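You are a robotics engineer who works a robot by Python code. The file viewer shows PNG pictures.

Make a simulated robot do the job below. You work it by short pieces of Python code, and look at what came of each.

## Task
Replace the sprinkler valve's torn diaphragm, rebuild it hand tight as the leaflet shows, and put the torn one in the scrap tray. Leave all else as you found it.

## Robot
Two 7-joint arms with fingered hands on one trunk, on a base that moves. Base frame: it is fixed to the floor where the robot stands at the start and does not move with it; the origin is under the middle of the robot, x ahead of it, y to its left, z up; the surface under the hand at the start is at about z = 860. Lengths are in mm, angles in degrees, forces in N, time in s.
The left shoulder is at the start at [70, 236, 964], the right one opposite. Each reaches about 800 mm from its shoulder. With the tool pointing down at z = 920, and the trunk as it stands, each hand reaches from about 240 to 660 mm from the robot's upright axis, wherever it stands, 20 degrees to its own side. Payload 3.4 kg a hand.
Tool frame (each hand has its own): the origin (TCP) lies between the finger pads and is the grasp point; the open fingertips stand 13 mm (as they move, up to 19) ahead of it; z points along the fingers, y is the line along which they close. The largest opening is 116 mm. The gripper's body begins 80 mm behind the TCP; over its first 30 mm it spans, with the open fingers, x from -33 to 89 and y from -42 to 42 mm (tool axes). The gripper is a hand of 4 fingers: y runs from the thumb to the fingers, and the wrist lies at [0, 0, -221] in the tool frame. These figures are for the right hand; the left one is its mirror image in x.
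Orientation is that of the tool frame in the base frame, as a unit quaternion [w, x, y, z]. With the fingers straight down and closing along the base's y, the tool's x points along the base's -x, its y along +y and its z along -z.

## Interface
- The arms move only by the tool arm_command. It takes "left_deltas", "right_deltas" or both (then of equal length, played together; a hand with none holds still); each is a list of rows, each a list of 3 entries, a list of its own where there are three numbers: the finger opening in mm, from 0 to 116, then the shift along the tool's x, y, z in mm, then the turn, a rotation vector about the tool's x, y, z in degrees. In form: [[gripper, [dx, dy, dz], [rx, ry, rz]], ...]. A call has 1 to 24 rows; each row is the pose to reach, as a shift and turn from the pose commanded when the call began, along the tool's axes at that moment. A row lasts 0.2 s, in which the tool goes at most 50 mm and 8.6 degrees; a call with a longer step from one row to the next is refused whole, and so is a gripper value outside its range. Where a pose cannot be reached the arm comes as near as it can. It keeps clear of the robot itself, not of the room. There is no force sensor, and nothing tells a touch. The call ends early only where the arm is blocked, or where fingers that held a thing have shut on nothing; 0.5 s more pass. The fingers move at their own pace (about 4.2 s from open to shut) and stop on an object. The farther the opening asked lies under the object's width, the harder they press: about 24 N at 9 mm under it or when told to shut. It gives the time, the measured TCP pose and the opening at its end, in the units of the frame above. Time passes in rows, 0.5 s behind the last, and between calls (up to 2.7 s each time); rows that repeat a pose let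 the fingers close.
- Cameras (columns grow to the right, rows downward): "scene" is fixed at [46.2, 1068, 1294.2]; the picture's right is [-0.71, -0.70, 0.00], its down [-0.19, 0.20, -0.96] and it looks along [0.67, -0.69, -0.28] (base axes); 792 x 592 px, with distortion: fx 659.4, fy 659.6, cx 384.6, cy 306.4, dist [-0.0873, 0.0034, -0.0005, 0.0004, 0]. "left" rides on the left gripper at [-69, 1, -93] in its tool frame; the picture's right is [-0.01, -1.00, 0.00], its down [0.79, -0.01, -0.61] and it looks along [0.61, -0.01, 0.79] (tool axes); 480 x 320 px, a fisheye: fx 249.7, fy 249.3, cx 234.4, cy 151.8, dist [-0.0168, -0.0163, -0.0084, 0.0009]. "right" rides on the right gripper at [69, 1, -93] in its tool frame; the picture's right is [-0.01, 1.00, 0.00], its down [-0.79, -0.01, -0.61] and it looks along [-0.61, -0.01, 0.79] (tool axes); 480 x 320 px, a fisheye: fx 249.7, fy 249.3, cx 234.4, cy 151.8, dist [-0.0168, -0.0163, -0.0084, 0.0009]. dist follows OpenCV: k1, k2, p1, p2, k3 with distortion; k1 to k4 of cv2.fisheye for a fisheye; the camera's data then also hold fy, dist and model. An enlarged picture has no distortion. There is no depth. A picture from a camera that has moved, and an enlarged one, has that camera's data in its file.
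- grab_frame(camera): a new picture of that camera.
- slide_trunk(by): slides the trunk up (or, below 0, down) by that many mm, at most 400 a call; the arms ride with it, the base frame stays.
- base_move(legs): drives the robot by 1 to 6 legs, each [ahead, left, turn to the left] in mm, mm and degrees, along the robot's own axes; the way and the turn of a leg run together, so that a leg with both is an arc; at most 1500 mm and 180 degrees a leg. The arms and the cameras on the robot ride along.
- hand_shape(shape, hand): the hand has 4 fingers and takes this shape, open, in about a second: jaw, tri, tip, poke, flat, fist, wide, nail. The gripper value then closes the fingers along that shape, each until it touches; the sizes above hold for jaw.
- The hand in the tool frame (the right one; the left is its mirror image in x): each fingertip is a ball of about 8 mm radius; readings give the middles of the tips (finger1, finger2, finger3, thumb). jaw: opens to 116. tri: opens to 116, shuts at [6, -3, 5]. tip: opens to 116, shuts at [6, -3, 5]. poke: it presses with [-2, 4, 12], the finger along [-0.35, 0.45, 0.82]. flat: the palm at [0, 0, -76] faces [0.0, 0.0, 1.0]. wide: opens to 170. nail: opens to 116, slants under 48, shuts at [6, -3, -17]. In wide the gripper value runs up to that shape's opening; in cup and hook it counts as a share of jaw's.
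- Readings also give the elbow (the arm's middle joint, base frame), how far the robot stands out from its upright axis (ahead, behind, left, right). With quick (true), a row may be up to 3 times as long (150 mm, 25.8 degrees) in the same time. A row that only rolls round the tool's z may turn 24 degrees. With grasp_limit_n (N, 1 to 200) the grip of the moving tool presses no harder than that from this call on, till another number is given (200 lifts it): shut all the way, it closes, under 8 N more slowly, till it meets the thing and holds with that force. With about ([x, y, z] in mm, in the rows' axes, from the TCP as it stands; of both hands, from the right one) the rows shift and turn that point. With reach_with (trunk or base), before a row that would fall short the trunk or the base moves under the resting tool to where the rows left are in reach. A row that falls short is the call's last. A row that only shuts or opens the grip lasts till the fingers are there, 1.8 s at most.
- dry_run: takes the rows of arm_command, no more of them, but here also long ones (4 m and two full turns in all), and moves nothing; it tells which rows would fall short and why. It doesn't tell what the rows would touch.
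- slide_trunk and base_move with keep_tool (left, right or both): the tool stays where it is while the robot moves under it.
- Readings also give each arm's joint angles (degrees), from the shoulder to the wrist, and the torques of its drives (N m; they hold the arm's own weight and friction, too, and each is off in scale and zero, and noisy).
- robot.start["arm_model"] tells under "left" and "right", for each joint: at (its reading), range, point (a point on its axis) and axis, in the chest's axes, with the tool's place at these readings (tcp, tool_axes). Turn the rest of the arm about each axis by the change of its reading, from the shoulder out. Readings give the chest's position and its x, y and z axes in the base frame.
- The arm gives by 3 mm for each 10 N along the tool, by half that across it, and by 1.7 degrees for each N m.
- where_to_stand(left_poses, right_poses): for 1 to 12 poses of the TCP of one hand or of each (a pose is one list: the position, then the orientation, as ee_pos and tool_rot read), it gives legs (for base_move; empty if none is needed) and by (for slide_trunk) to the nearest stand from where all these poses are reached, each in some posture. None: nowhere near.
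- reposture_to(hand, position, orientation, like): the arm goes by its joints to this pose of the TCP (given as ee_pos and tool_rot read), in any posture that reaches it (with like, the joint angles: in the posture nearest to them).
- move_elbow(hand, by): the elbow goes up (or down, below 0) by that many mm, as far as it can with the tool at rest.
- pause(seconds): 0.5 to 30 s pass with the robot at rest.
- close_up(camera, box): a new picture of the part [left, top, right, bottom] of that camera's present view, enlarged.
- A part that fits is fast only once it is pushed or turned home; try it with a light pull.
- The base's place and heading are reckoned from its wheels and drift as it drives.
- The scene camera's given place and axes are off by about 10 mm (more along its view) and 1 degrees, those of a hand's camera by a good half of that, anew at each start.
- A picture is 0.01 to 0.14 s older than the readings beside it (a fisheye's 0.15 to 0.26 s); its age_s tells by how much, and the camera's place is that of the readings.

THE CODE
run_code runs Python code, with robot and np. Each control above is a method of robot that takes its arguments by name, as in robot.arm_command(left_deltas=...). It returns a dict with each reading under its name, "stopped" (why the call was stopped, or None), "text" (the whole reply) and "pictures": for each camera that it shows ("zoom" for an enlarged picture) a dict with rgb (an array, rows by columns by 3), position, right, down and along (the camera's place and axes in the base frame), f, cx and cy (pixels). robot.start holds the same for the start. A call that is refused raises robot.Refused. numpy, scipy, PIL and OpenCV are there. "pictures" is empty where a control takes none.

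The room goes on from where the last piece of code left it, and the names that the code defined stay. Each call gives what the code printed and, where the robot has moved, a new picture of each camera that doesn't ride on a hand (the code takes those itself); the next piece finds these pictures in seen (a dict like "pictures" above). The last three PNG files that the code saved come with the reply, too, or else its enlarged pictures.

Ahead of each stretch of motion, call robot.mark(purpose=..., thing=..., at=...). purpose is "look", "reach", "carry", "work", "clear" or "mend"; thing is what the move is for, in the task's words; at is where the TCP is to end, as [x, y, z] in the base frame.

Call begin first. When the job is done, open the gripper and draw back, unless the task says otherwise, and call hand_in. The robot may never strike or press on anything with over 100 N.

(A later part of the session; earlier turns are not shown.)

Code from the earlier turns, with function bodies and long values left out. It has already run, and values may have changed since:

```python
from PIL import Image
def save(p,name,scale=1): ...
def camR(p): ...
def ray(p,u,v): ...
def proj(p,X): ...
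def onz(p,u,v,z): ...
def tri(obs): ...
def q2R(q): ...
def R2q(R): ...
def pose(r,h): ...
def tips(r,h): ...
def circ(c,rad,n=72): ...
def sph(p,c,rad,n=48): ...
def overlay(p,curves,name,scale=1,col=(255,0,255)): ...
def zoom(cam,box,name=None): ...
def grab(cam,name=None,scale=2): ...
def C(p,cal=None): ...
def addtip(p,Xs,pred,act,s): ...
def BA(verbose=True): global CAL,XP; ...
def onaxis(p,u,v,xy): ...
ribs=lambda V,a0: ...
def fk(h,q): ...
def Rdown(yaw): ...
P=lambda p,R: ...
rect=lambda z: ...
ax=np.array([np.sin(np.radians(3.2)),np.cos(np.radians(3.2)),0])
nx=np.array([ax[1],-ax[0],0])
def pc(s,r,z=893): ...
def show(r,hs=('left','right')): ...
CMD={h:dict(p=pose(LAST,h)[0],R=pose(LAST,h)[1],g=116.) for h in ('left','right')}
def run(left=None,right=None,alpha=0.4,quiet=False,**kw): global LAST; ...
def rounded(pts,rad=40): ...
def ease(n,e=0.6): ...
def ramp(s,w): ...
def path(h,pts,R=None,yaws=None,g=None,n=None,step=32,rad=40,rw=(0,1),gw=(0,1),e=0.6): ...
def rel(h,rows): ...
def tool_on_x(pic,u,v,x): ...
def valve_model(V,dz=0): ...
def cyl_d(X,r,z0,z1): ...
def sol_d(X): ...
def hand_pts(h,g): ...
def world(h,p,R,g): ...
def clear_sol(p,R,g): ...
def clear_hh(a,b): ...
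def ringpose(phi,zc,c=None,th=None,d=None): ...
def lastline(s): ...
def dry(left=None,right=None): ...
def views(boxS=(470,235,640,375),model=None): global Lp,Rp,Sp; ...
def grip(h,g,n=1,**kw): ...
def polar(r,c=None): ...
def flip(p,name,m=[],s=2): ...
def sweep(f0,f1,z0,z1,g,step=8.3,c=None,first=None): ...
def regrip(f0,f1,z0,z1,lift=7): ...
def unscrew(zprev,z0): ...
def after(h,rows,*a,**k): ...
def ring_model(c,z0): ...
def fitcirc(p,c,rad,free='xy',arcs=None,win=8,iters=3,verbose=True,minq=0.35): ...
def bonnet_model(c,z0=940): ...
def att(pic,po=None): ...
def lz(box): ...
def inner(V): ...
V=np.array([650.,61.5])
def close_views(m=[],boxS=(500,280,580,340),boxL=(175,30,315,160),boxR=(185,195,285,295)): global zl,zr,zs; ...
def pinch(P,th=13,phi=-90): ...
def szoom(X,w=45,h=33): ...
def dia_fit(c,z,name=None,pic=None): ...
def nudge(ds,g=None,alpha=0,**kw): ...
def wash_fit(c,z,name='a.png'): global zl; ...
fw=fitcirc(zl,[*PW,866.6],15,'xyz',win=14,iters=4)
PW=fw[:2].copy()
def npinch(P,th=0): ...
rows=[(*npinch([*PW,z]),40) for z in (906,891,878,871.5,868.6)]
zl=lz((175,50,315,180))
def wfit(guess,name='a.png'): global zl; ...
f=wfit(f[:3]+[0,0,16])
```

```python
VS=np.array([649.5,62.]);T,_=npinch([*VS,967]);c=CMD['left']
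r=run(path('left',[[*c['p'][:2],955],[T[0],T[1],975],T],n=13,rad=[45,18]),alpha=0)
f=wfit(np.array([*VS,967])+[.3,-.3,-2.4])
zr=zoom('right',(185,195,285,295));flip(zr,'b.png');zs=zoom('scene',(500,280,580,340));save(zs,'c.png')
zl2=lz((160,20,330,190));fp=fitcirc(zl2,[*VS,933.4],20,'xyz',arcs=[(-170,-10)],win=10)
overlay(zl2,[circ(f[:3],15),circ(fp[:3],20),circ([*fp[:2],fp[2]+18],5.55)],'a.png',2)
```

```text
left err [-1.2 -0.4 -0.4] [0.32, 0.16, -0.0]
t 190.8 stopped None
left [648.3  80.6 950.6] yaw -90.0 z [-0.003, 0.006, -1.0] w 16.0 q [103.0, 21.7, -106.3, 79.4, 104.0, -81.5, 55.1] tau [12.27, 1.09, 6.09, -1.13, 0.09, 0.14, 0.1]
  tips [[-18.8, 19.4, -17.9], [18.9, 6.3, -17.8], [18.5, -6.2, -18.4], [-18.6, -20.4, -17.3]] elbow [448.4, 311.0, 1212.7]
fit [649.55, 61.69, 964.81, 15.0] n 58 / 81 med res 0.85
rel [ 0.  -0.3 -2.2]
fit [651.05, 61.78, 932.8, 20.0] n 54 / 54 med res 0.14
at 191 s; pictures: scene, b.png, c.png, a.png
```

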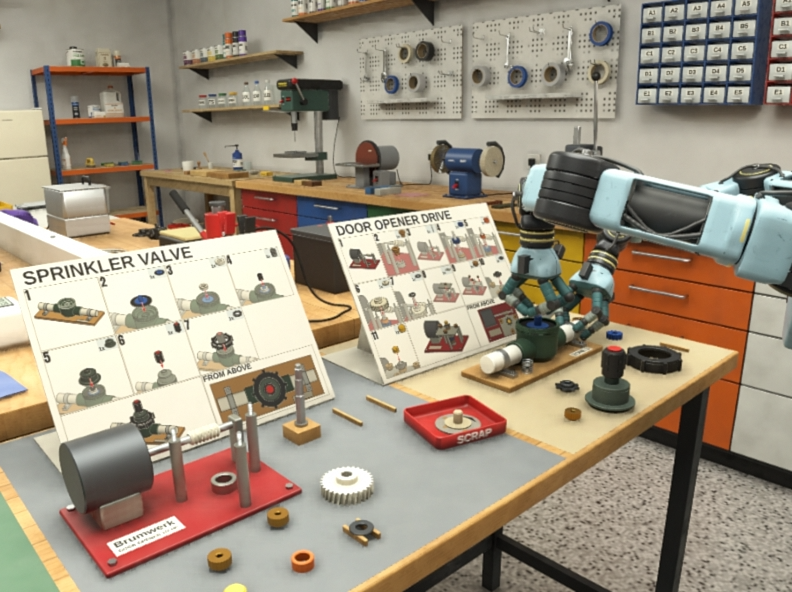

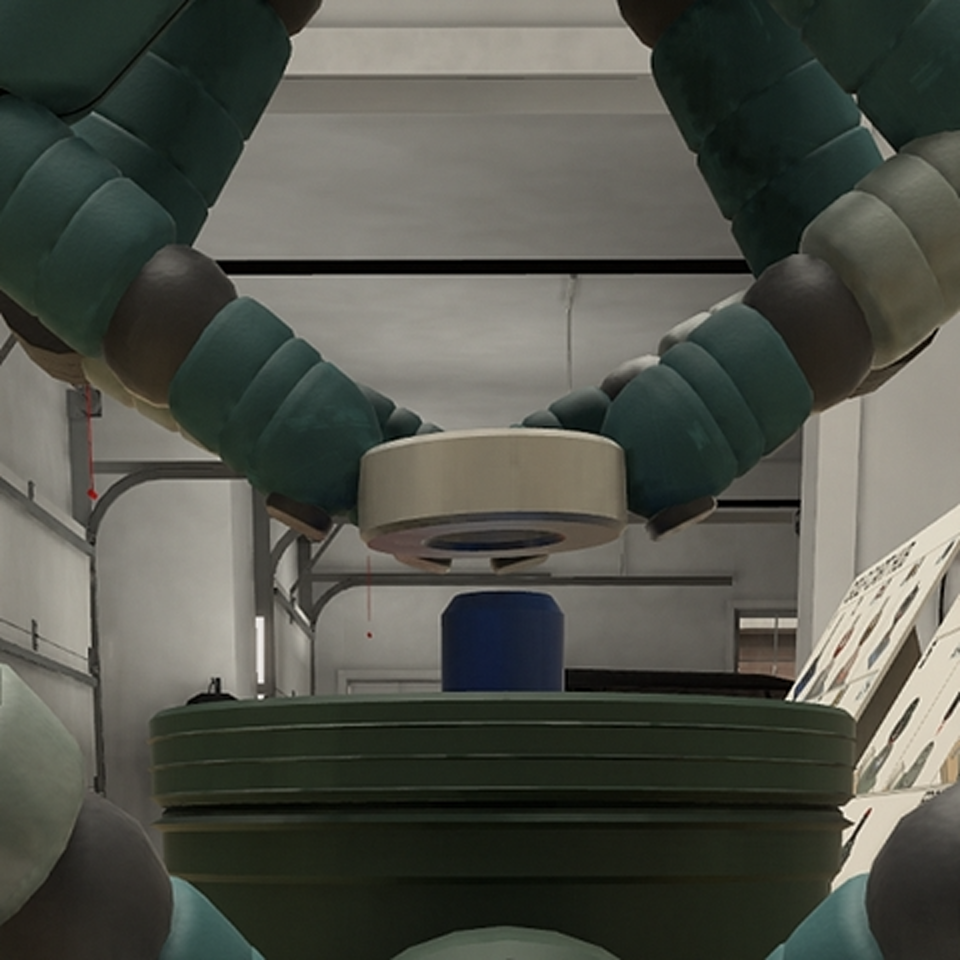

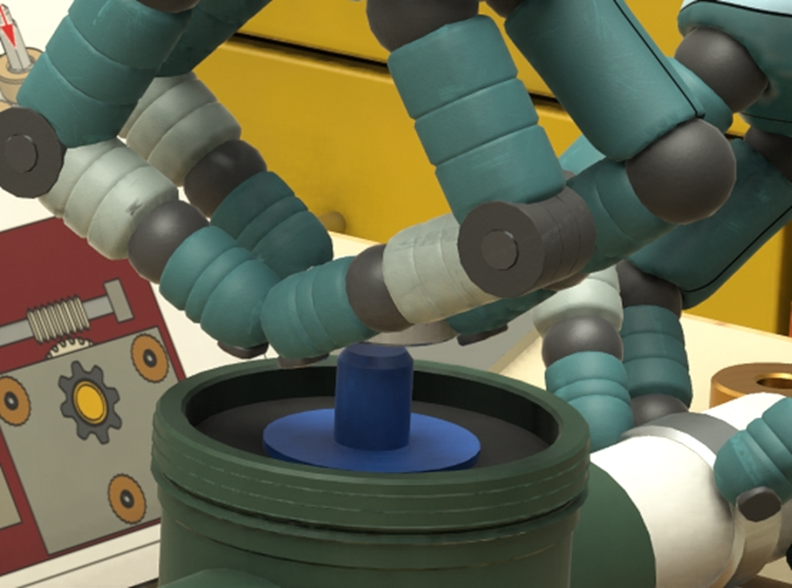

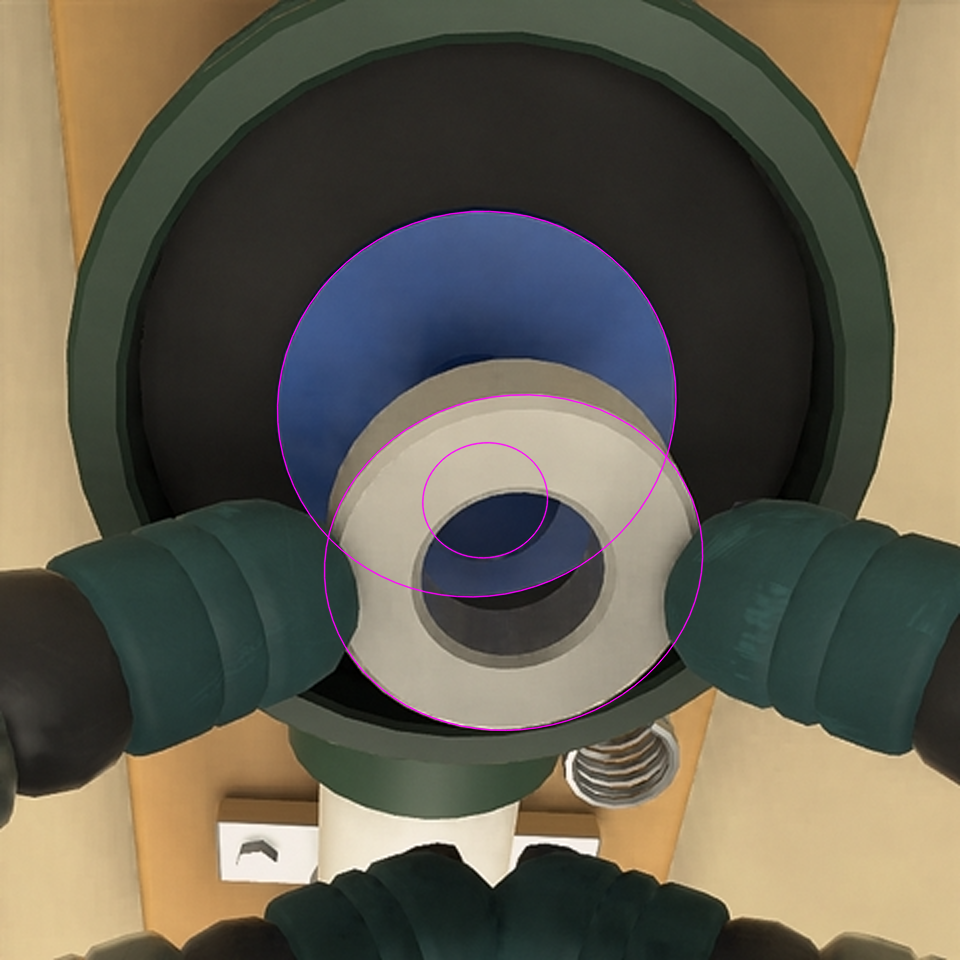

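```python
zSpr=lz((255,135,305,185))
r=nudge([[.9,0,-3],[1,0,-7],[1,0,-11],[1,0,-15],[1,0,-18]])
close_views(boxL=(160,20,330,190))
```

```text
left err [ 0.1 -0.7 -0.6] [0.32, 0.16, -0.0]
t 192.4 stopped None
left [650.6  80.3 932.4] yaw -90.0 z [-0.003, 0.006, -1.0] w 16.0 q [101.0, 21.3, -106.9, 78.8, 102.6, -79.9, 55.0] tau [12.23, 0.09, 6.1, -0.97, 0.12, 0.14, 0.12]
  tips [[-18.8, 19.4, -17.9], [18.9, 6.3, -17.8], [18.5, -6.2, -18.4], [-18.6, -20.4, -17.3]] elbow [452.1, 307.6, 1201.5]
at 192 s; pictures: scene, a.png, b.png, c.png
```

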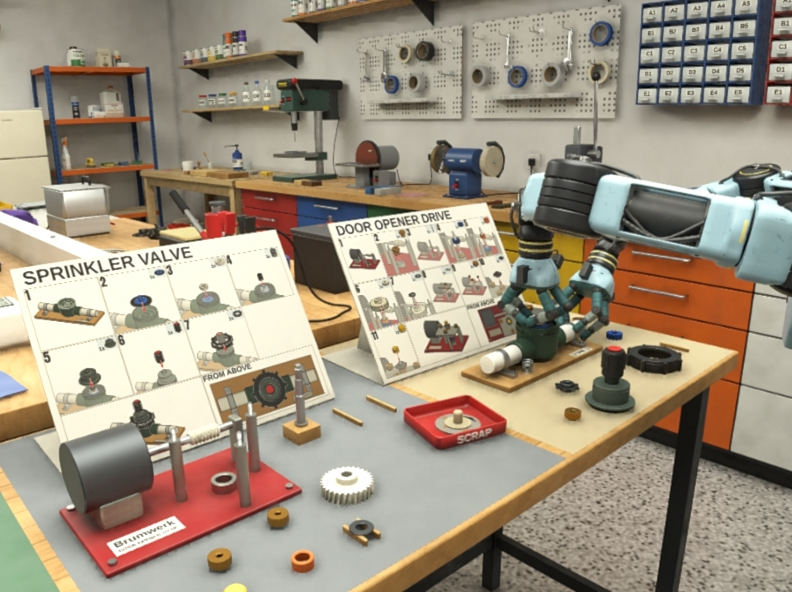

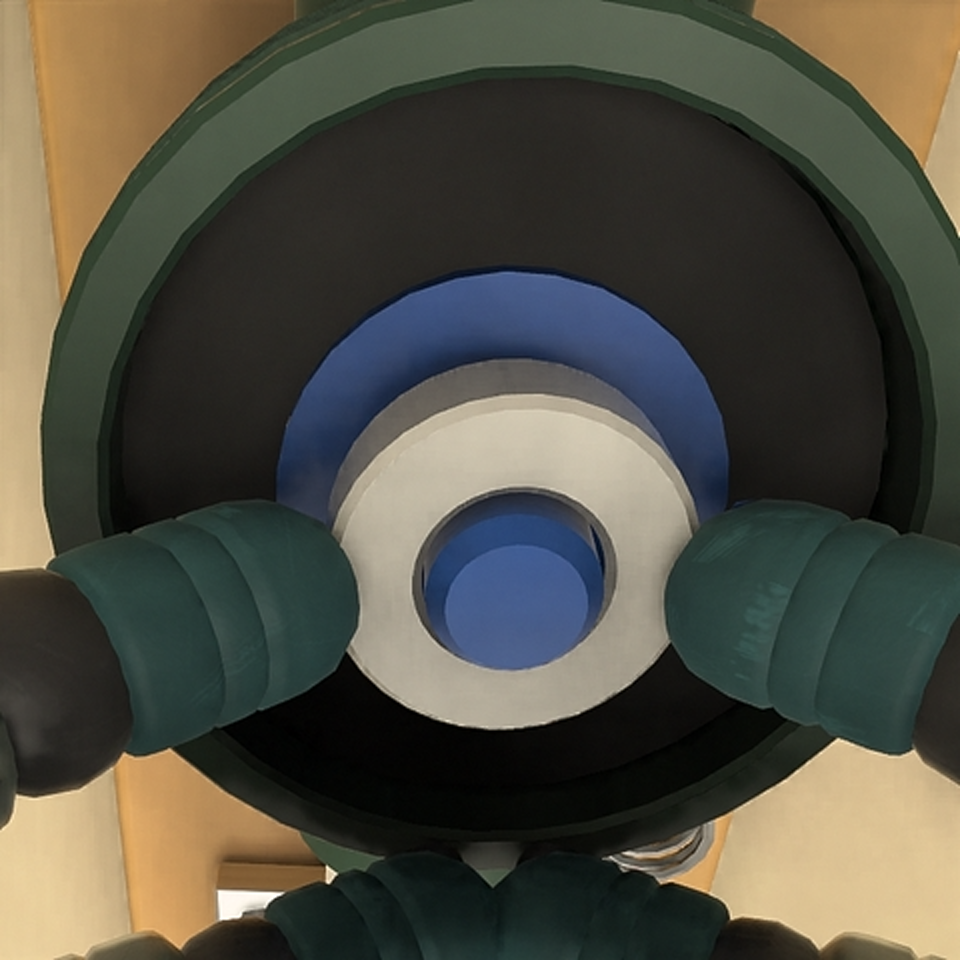

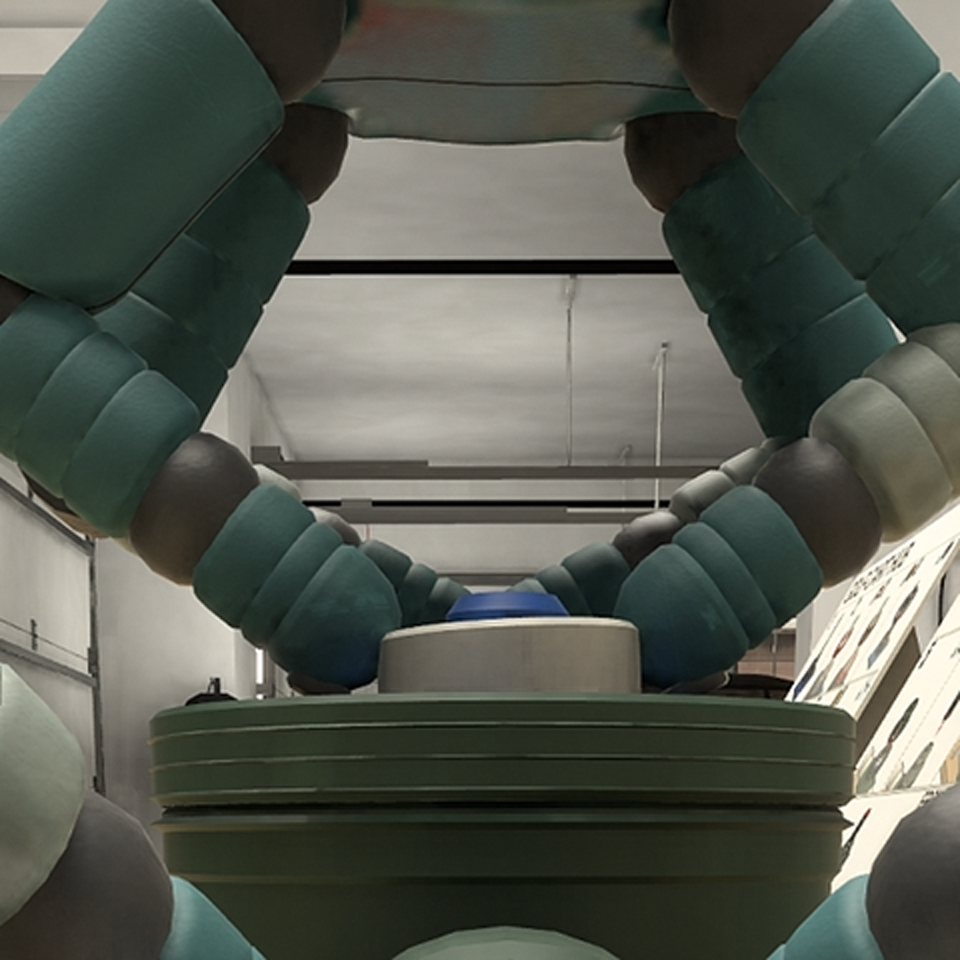

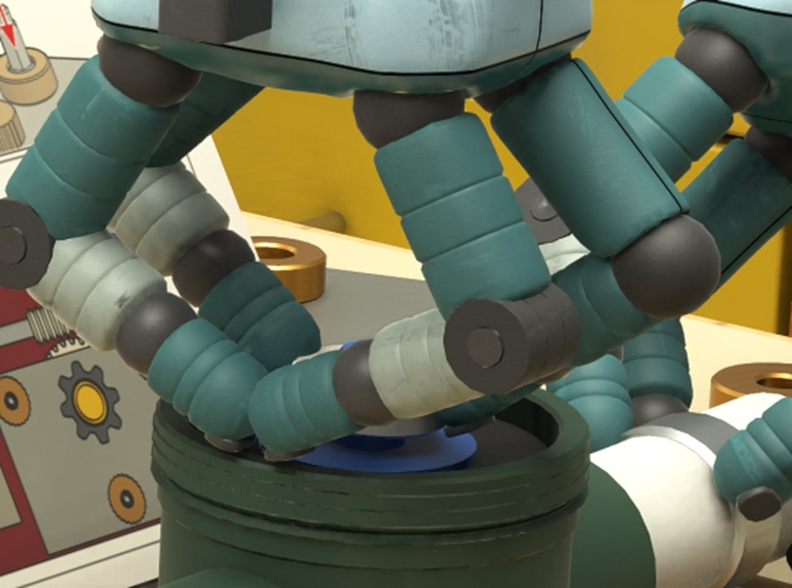

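```python
zs=szoom([620,133,880],30,22)
fs=fitcirc(zSpr,[620,133,891],9.9,'xy',arcs=[(20,200)],win=25,iters=5)
Image.fromarray(np.hstack([overlay(zSpr,[circ(fs[:3],9.9),circ([*fs[:2],868],9.9)],None,588/480),overlay(C(zs),[circ(fs[:3],9.9),circ([*fs[:2],868],9.9)],None)])).save('a.png')
def valve_d(X):
    d=X-np.array([*V,895.5]);s=d@ax;rr=np.hypot(d@nx,d[:,2])
    def cy(r,s1): 
        a=rr-r;b=abs(s)-s1;return np.where((a<0)&(b<0),np.maximum(a,b),np.hypot(np.maximum(a,0),np.maximum(b,0)))
    foot=np.linalg.norm(np.maximum(np.c_[abs(abs(s)-110)-7,abs(d@nx)-37,X[:,2]-882],0),axis=1)
    board=np.linalg.norm(np.maximum(np.c_[abs(s)-150,abs(d@nx)-55,X[:,2]-868.5],0),axis=1)
    spr=np.hypot(np.maximum(np.hypot(X[:,0]-541,X[:,1]-135.5)-22,0),np.maximum(X[:,2]-874,0))
    return np.min([cyl_d(X,39.7,860,939.5),cyl_d(X,7,860,952),cy(22.5,69),cy(18.5,145),foot,board,spr,X[:,2]-858.5],axis=0)
def fing(g):
    out=[]
    for x in (-19,19):
        for sy in (-1,1):
            a,b,c=np.array([x,sy*27,-77]),np.array([x,sy*(44+g*.25),-44]),np.array([x,sy*(g/2+8),5])
            out+=[[*(a+(b-a)*t),11.5] for t in np.linspace(0,1,6)]+[[*(b+(c-b)*t),8.3] for t in np.linspace(0,1,12)]+[[*(c+[0,sy*2,7]),3.5]]
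    return np.array(out)
for phi in (0,-8,-15,-22,-30):
    print(phi,[(th,round(float(min((valve_d(fing(g)[:,:3]@pinch([*fs[:2],885],th,phi)[1].T+pinch([*fs[:2],885],th,phi)[0])-fing(g)[:,3]).min() for g in (16,30))),1)) for th in (0,-6,-10,-14,-18)])
```

```text
fit [622.24, 132.64, 891.0, 9.9] n 44 / 60 med res 1.16
0 [(0, -17.2), (-6, -12.9), (-10, -10.0), (-14, -7.1), (-18, -4.2)]
-8 [(0, -10.9), (-6, -6.1), (-10, -3.0), (-14, 0.2), (-18, 2.1)]
-15 [(0, -4.9), (-6, 0.0), (-10, 0.6), (-14, 1.2), (-18, 0.1)]
-22 [(0, -4.9), (-6, -3.6), (-10, -2.8), (-14, -2.2), (-18, -2.9)]
-30 [(0, -8.8), (-6, -7.7), (-10, -6.9), (-14, -6.1), (-18, -5.4)]
at 192 s; pictures: a.png
```

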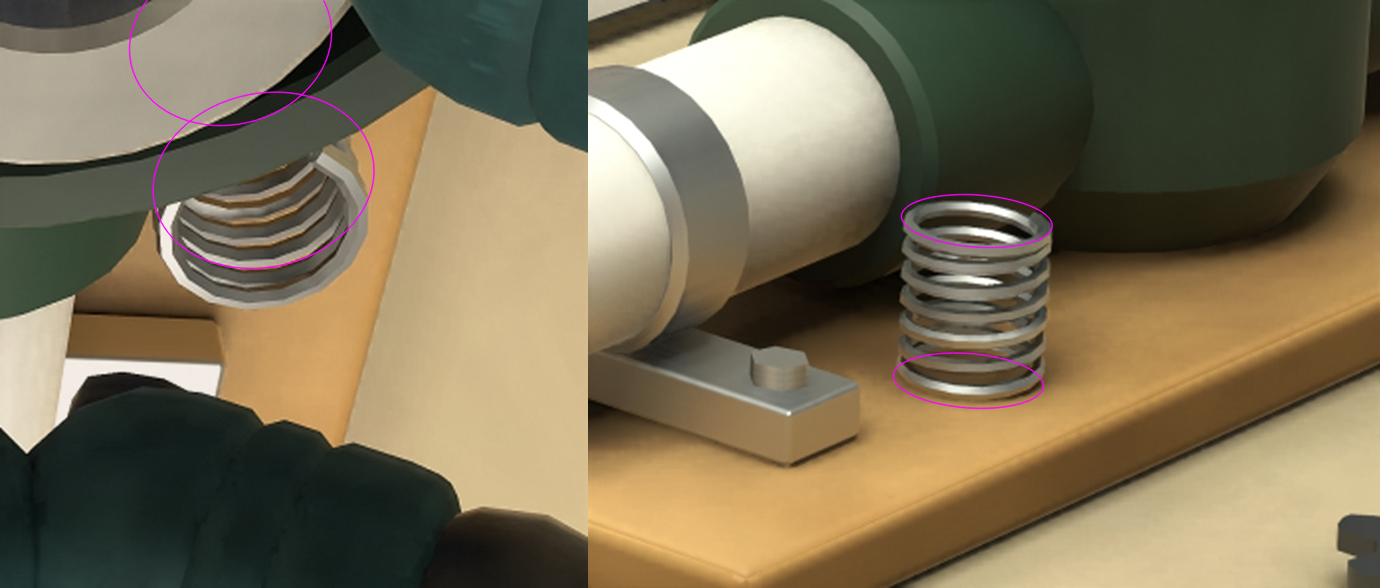

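```python
X,e=tri([(zSpr,262/1.225,226/1.225),(C(zs),389,222)]);print(X,e, onz(C(zs),384,377,868.5))
SP=X[:2]
def clr(P,th,phi,gs=(16,27)):
    T,R=pinch(P,th,phi);return min((valve_d(fing(g)[:,:3]@R.T+T)-fing(g)[:,3]).min() for g in gs)
for phi in (-3,-6,-9,-12,-15):
    print(phi,[(th,round(float(min(clr([*SP,z],th,phi) for z in (885.5,890,895,900,910))),1)) for th in (-10,-13,-16,-19,-22)])
```

```text
[621.2 136.  892.3] [1.0, 1.0] [621.7 132.4 868.5]
-3 [(-10, -4.5), (-13, -2.3), (-16, -0.1), (-19, 0.9), (-22, 0.9)]
-6 [(-10, -1.9), (-13, 0.4), (-16, 0.9), (-19, 0.9), (-22, 0.9)]
-9 [(-10, 0.7), (-13, 1.0), (-16, 1.0), (-19, 1.0), (-22, 1.0)]
-12 [(-10, 1.1), (-13, 1.1), (-16, 1.2), (-19, 1.2), (-22, 1.1)]
-15 [(-10, 1.3), (-13, 1.3), (-16, 1.3), (-19, 1.2), (-22, -0.1)]
at 192 s; pictures: none, as the robot has not moved
```

```python
robot.mark(purpose='clear',thing='washer',at=[635,100,1000])
c=CMD['left']
r=run([(c['p']+[0,0,1.5],c['R'],26),(c['p']+[0,0,1.5],c['R'],38)],alpha=0,grasp_limit_n=200)
zrW=zoom('right',(185,195,285,295));flip(zrW,'b.png');save(lz((160,20,330,190)),'a.png',2)
```

```text
left err [ 0.3 -2.5 -0.4] [0.32, 0.16, -0.0]
t 193.9 stopped None
left [650.8  78.5 934.1] yaw -90.0 z [-0.003, 0.006, -1.0] w 38.7 q [101.1, 21.1, -106.7, 78.5, 102.7, -80.0, 55.0] tau [12.73, 0.92, 6.11, -1.18, 0.14, 0.07, 0.08]
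  tips [[-19.9, 26.0, -16.0], [19.2, 25.1, -15.5], [19.1, -25.9, -16.2], [-18.8, -26.2, -15.8]] elbow [453.7, 309.0, 1205.1]
at 194 s; pictures: scene, b.png, a.png
```

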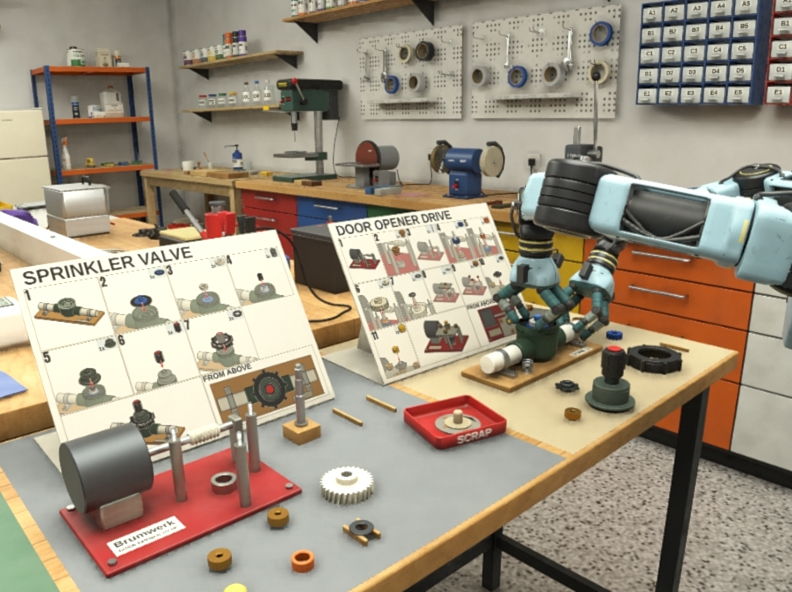

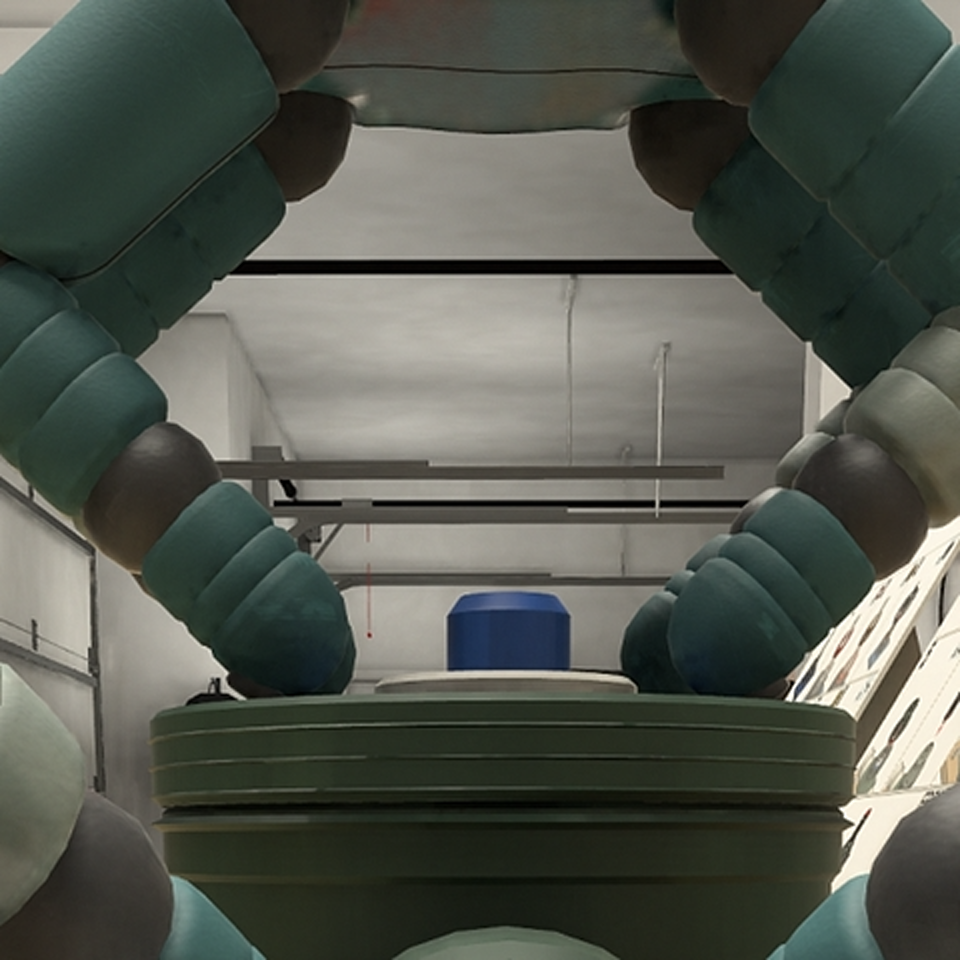

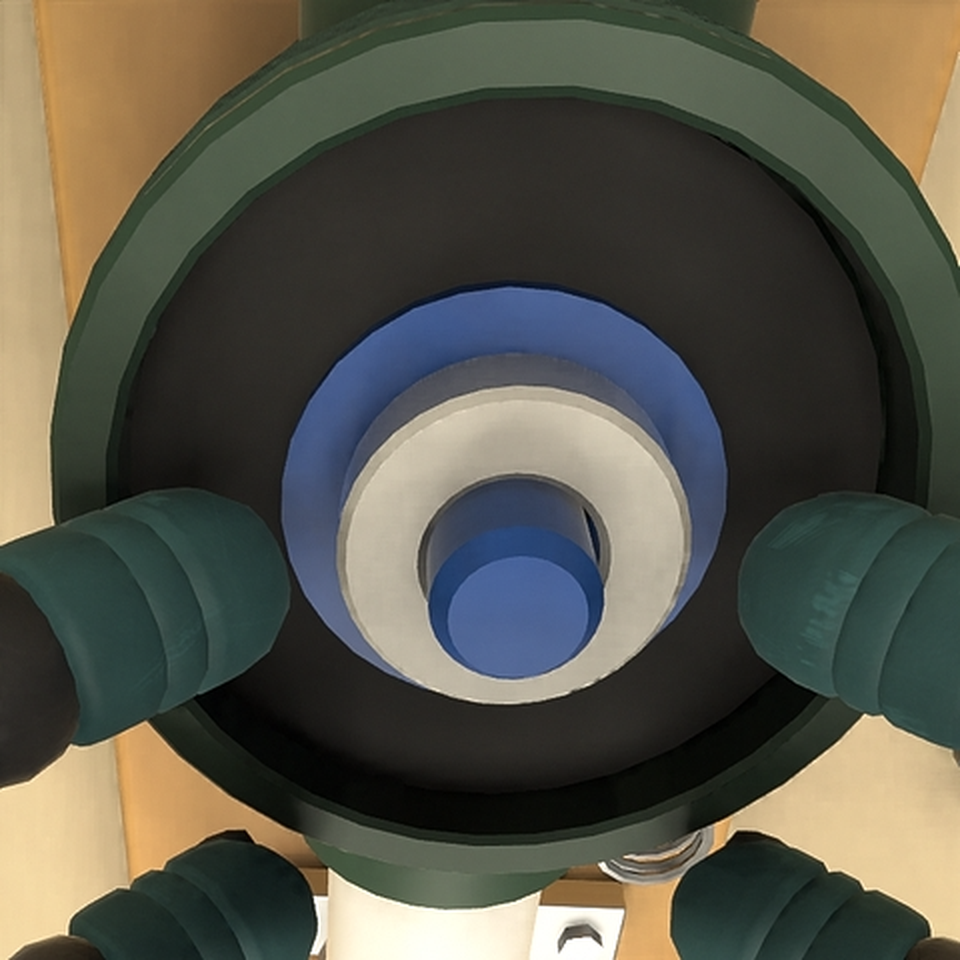

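```python
SP=np.array([621.4,134.8]);c=CMD['left']
Rm=pinch([0,0,0],-4,-68)[1]
r=run(path('left',[[*c['p'][:2],975],[638,98,992]],R=Rm,n=5,rad=20,rw=(.4,1)),alpha=0.1,quiet=True)
T,Rs=pinch([*SP,918],-16,-11)
robot.mark(purpose='reach',thing='spring',at=pinch([*SP,885.5],-16,-11)[0].tolist())
r=robot.hand_shape(shape='jaw',hand='left');LAST=r;CMD['left']['g']=116.
rows=path('left',[[T[0],T[1],985],T],R=Rs,n=18,rad=30,rw=(0,.55))
rows=[(p,R,max(27,116-8*(i+1))) for i,(p,R,g) in enumerate(rows)]
print([round(float((valve_d(fing(max(27,116-5.2*i))[:,:3]@R.T+p)-fing(27)[:,3]).min())) for i,(p,R,g) in enumerate(rows)])
dry(rows)
r=run(rows,alpha=0.1)
zl=lz((175,30,315,160))
fs=fitcirc(zl,[*SP,891.5],9.9,'xy',win=14,iters=5)
overlay(zl,[circ(fs[:3],9.9)],'a.png',2);save(szoom([*SP,910],50,38),'c.png')
```

```text
left err [ 3.5 -0.7  1.3] [0.08, 0.22, 0.01]
[45, 42, 40, 38, 37, 35, 33, 29, 23, 16, 10, 6, 5, 6, 7, 8, 9, 9]
['every row is in reach']
left err [-0.6 -0.9 -0.8] [-0.13, 0.06, -0.38]
t 200.7 stopped None
left [601.7 137.6 916.3] yaw -11.4 z [0.269, -0.057, -0.961] w 26.9 q [110.6, 43.3, -118.6, 114.9, 83.2, -62.5, 151.2] tau [9.55, 0.09, 6.06, -0.82, -0.08, 0.2, 0.07]
  tips [[-18.9, 21.3, 5.0], [18.8, 21.6, 5.1], [19.1, -22.5, 4.8], [-18.4, -20.9, 4.9]] elbow [396.6, 402.9, 1226.1]
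fit [620.69, 137.46, 891.5, 9.9] n 73 / 120 med res 0.87
at 201 s; pictures: scene, a.png, c.png
```

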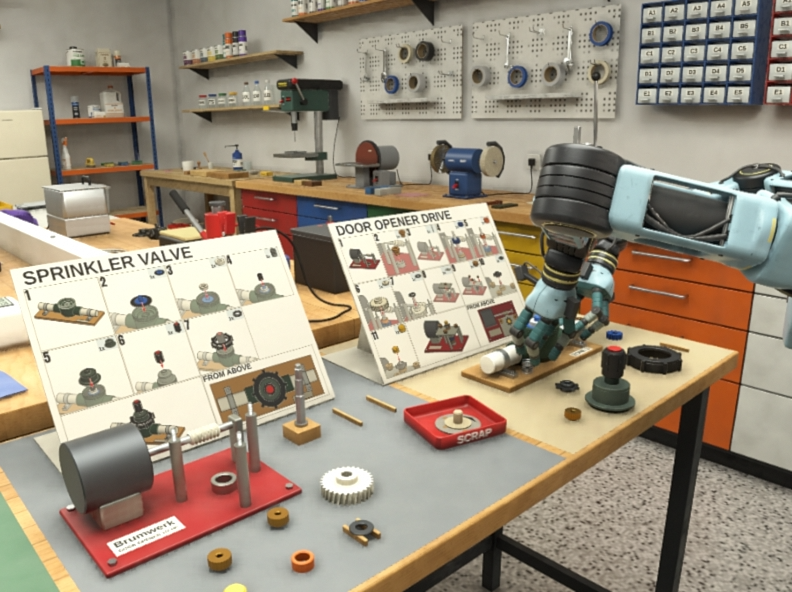

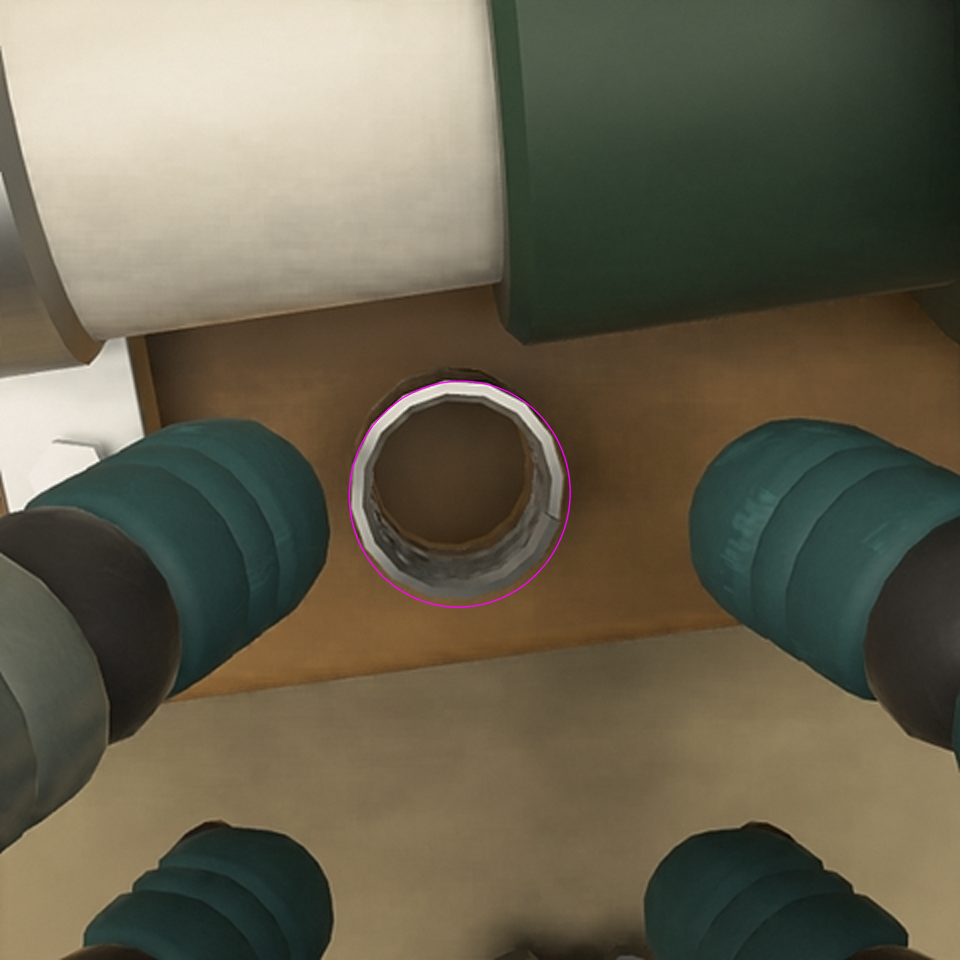

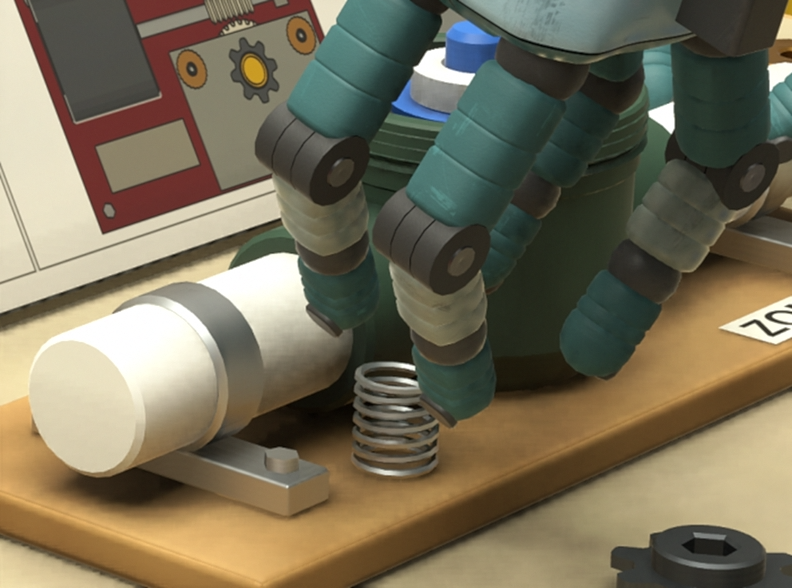

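```python
SP=np.array([621.0,137.6])
rows=[(*pinch([*SP,z],-16,-11),27) for z in (908,898,891,886)]
r=run(rows,alpha=0)
zl=lz((175,30,315,160))
overlay(zl,[circ([*SP,891.5],9.7)],'a.png',2);save(szoom([*SP,900],50,38),'c.png')
```

```text
left err [ 0.3 -0.9 -0.2] [-0.07, 0.19, 0.09]
t 202.1 stopped None
left [602.2 140.4 884.9] yaw -10.9 z [0.268, -0.053, -0.962] w 26.9 q [106.8, 42.7, -120.2, 113.8, 78.9, -59.9, 153.1] tau [9.72, -0.49, 6.21, -0.51, -0.08, 0.17, 0.11]
  tips [[-18.9, 21.3, 5.0], [18.8, 21.6, 5.1], [19.1, -22.5, 4.8], [-18.4, -20.9, 4.9]] elbow [403.7, 402.6, 1210.1]
at 202 s; pictures: scene, a.png, c.png
```

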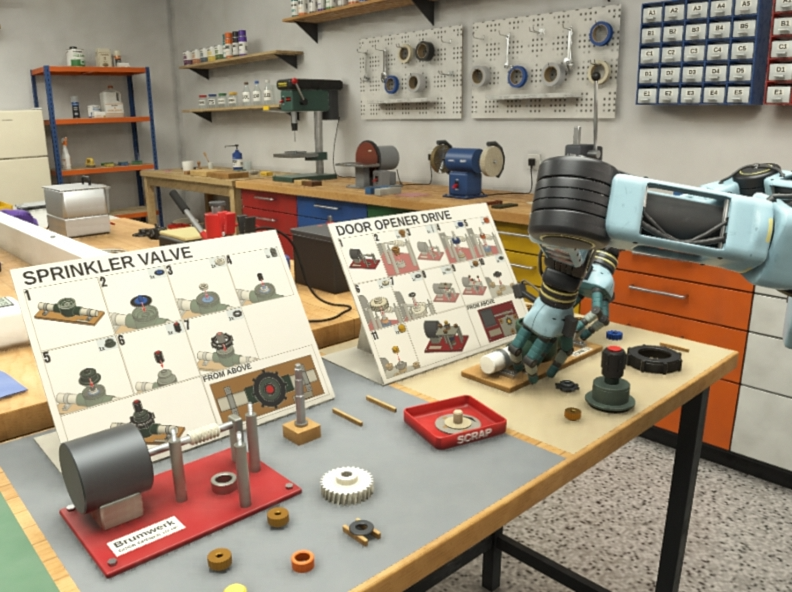

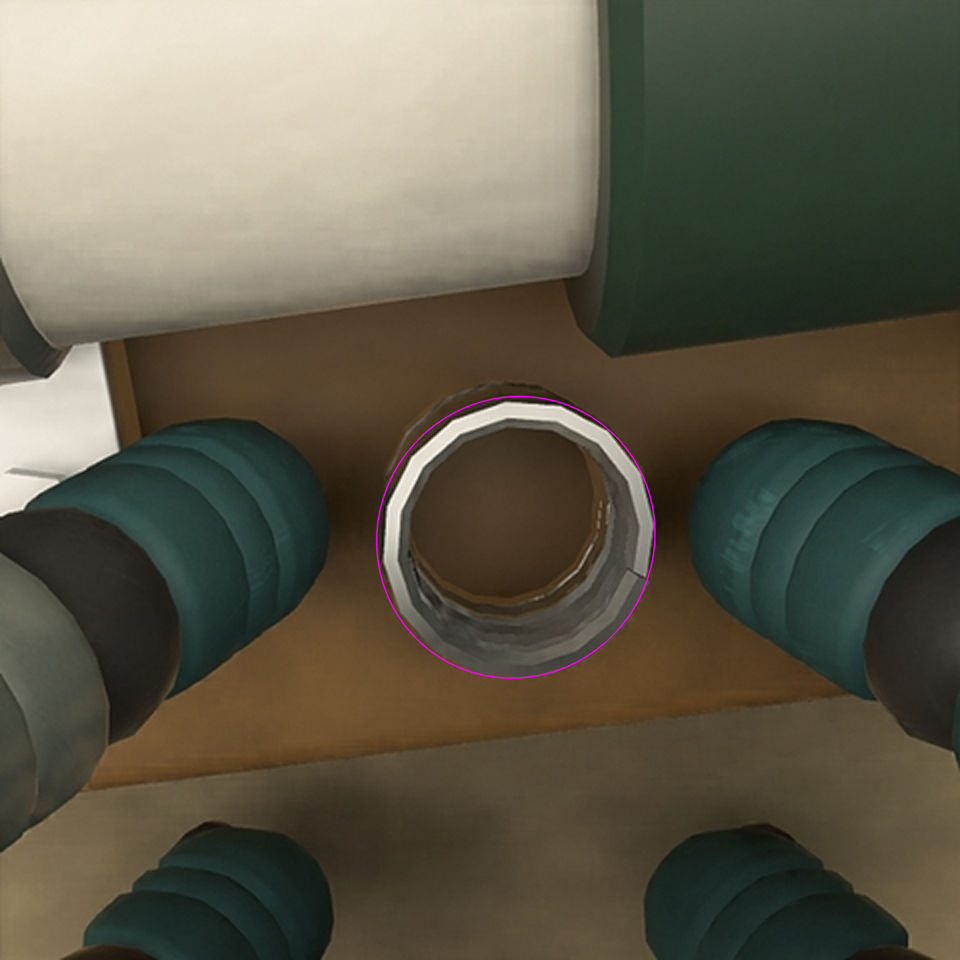

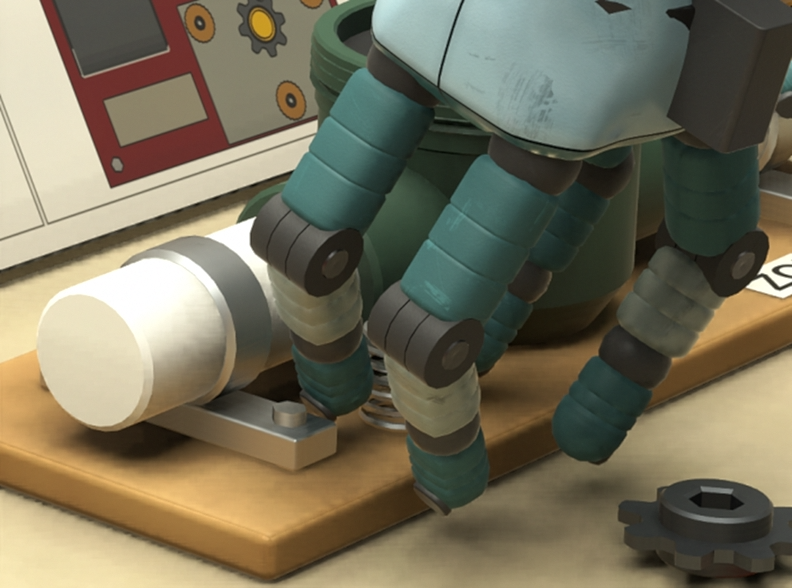

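```python
r=grip('left',0,grasp_limit_n=7)
z1=lz((175,30,315,160))
t=np.array(r['left_fingertips'])
if not r['stopped'] and 12<t[0,1]-t[3,1]-16<20:
    robot.mark(purpose='carry',thing='spring onto the diaphragm stem',at=pinch([*V,962],-16,-50)[0].tolist())
    r=nudge([[-.5,0,6],[-1.5,0,16]])
z2=lz((175,30,315,160))
Image.fromarray(np.hstack([overlay(z1,[],None),overlay(z2,[],None)])).save('a.png');save(szoom([*SP,900],50,38),'c.png')
```

```text
left err [ 0.2 -0.8 -0.2] [-0.07, 0.19, 0.09]
t 204.2 stopped None
left [602.1 140.5 884.9] yaw -10.9 z [0.268, -0.053, -0.962] w 9.7 q [106.8, 42.7, -120.2, 113.8, 78.9, -59.9, 153.1] tau [10.15, -0.23, 6.15, -0.61, -0.11, 0.19, 0.08]
  tips [[-18.8, 17.4, 4.5], [18.9, 5.5, 4.0], [19.4, -5.3, 4.0], [-18.9, -13.9, 4.2]] elbow [403.7, 402.6, 1210.1]
left err [-1.1 -0.7 -0.5] [-0.17, 0.2, -0.04]
t 205.2 stopped None
left [599.3 140.6 900.6] yaw -11.0 z [0.267, -0.056, -0.962] w 9.7 q [109.4, 43.2, -120.2, 115.0, 81.1, -60.9, 152.7] tau [9.54, -0.19, 6.34, -1.01, -0.07, 0.12, 0.05]
  tips [[-18.8, 17.4, 4.5], [18.9, 5.5, 4.0], [19.4, -5.3, 4.0], [-18.9, -13.9, 4.2]] elbow [400.2, 401.0, 1220.0]
at 205 s; pictures: scene, a.png, c.png
```

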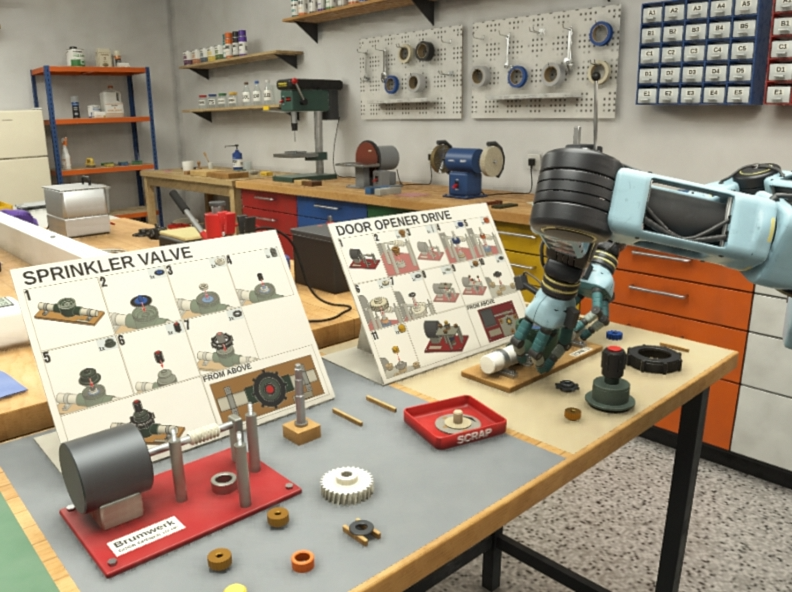

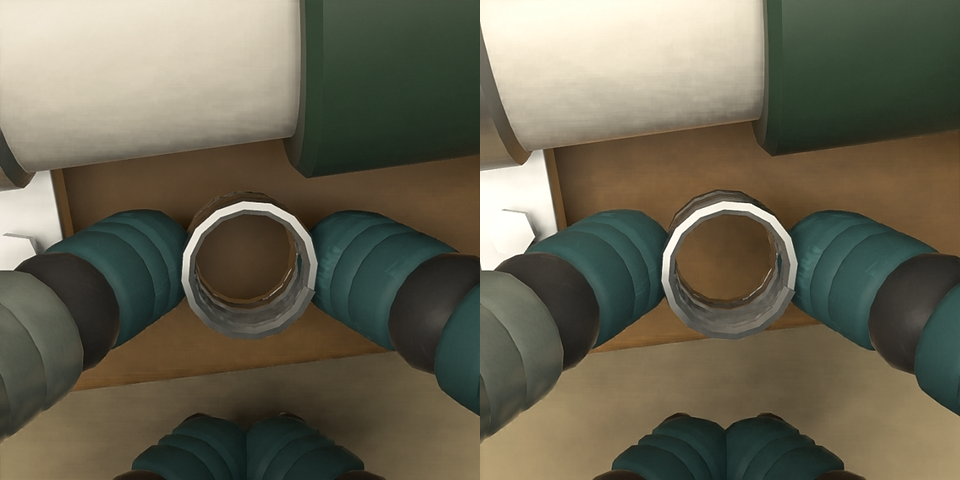

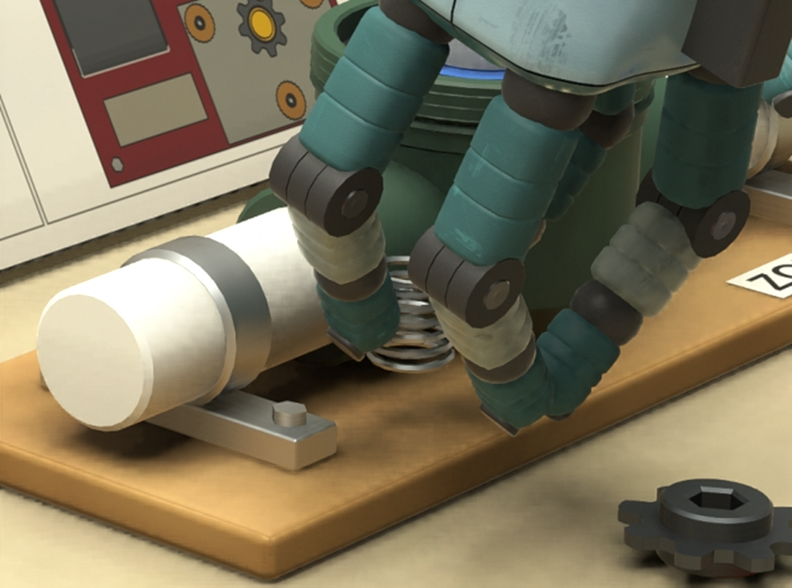

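```python
c=CMD['left'];P0=c['p']+c['R']@[-19,0,4.5];VS=np.array([649.6,61.8])
Q=rounded([P0,[P0[0]-2,P0[1],992],[*VS,995],[*VS,973.5]],[30,14]);L=np.r_[0,np.cumsum(np.linalg.norm(np.diff(Q,axis=0),axis=1))]
n=14;s=ease(n,.5)*L[-1];Pp=np.c_[[np.interp(s,L,Q[:,i]) for i in range(3)]].T
ph=-11-79*ramp(np.arange(1,n+1)/n,(4/14,1))
rows=[(*pinch(P_,-16,f),0) for P_,f in zip(Pp,ph)]
print([round(float((valve_d(fing(16)[:,:3]@R.T+p)-fing(16)[:,3]).min())) for p,R,g in rows])
r=run(rows,alpha=0.1)
close_views()
fp=fitcirc(zl,[*V,933.2],20,'xyz',arcs=[(-160,-20),(50,130)],win=14,iters=4)
fs=fitcirc(zl,[VS[0]+1.1,VS[1],979],9.5,'xy',arcs=[(-170,-10)],win=6)
overlay(zl,[circ(fp[:3],20),circ(fs[:3],9.5),circ([*fs[:2],956],7.9)],'a.png',2)
```

```text
[8, 13, 18, 21, 28, 37, 43, 44, 43, 37, 34, 29, 20, 13]
left err [ 0.5 -0.8  0.5] [-0.17, 0.09, 0.07]
t 208.7 stopped None
left [650.1  80.5 973.1] yaw -89.9 z [-0.001, -0.278, -0.96] w 9.7 q [101.7, 32.5, -101.7, 84.4, 110.9, -73.4, 48.8] tau [11.83, -0.28, 6.44, -0.73, 0.22, 0.33, 0.11]
  tips [[-18.8, 17.4, 4.5], [18.9, 5.5, 4.0], [19.4, -5.3, 4.0], [-18.9, -13.9, 4.2]] elbow [434.7, 357.2, 1202.5]
fit [650.23, 62.06, 932.28, 20.0] n 69 / 74 med res 0.19
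fit [650.85, 62.0, 979.0, 9.5] n 54 / 54 med res 0.27
at 209 s; pictures: scene, b.png, c.png, a.png
```

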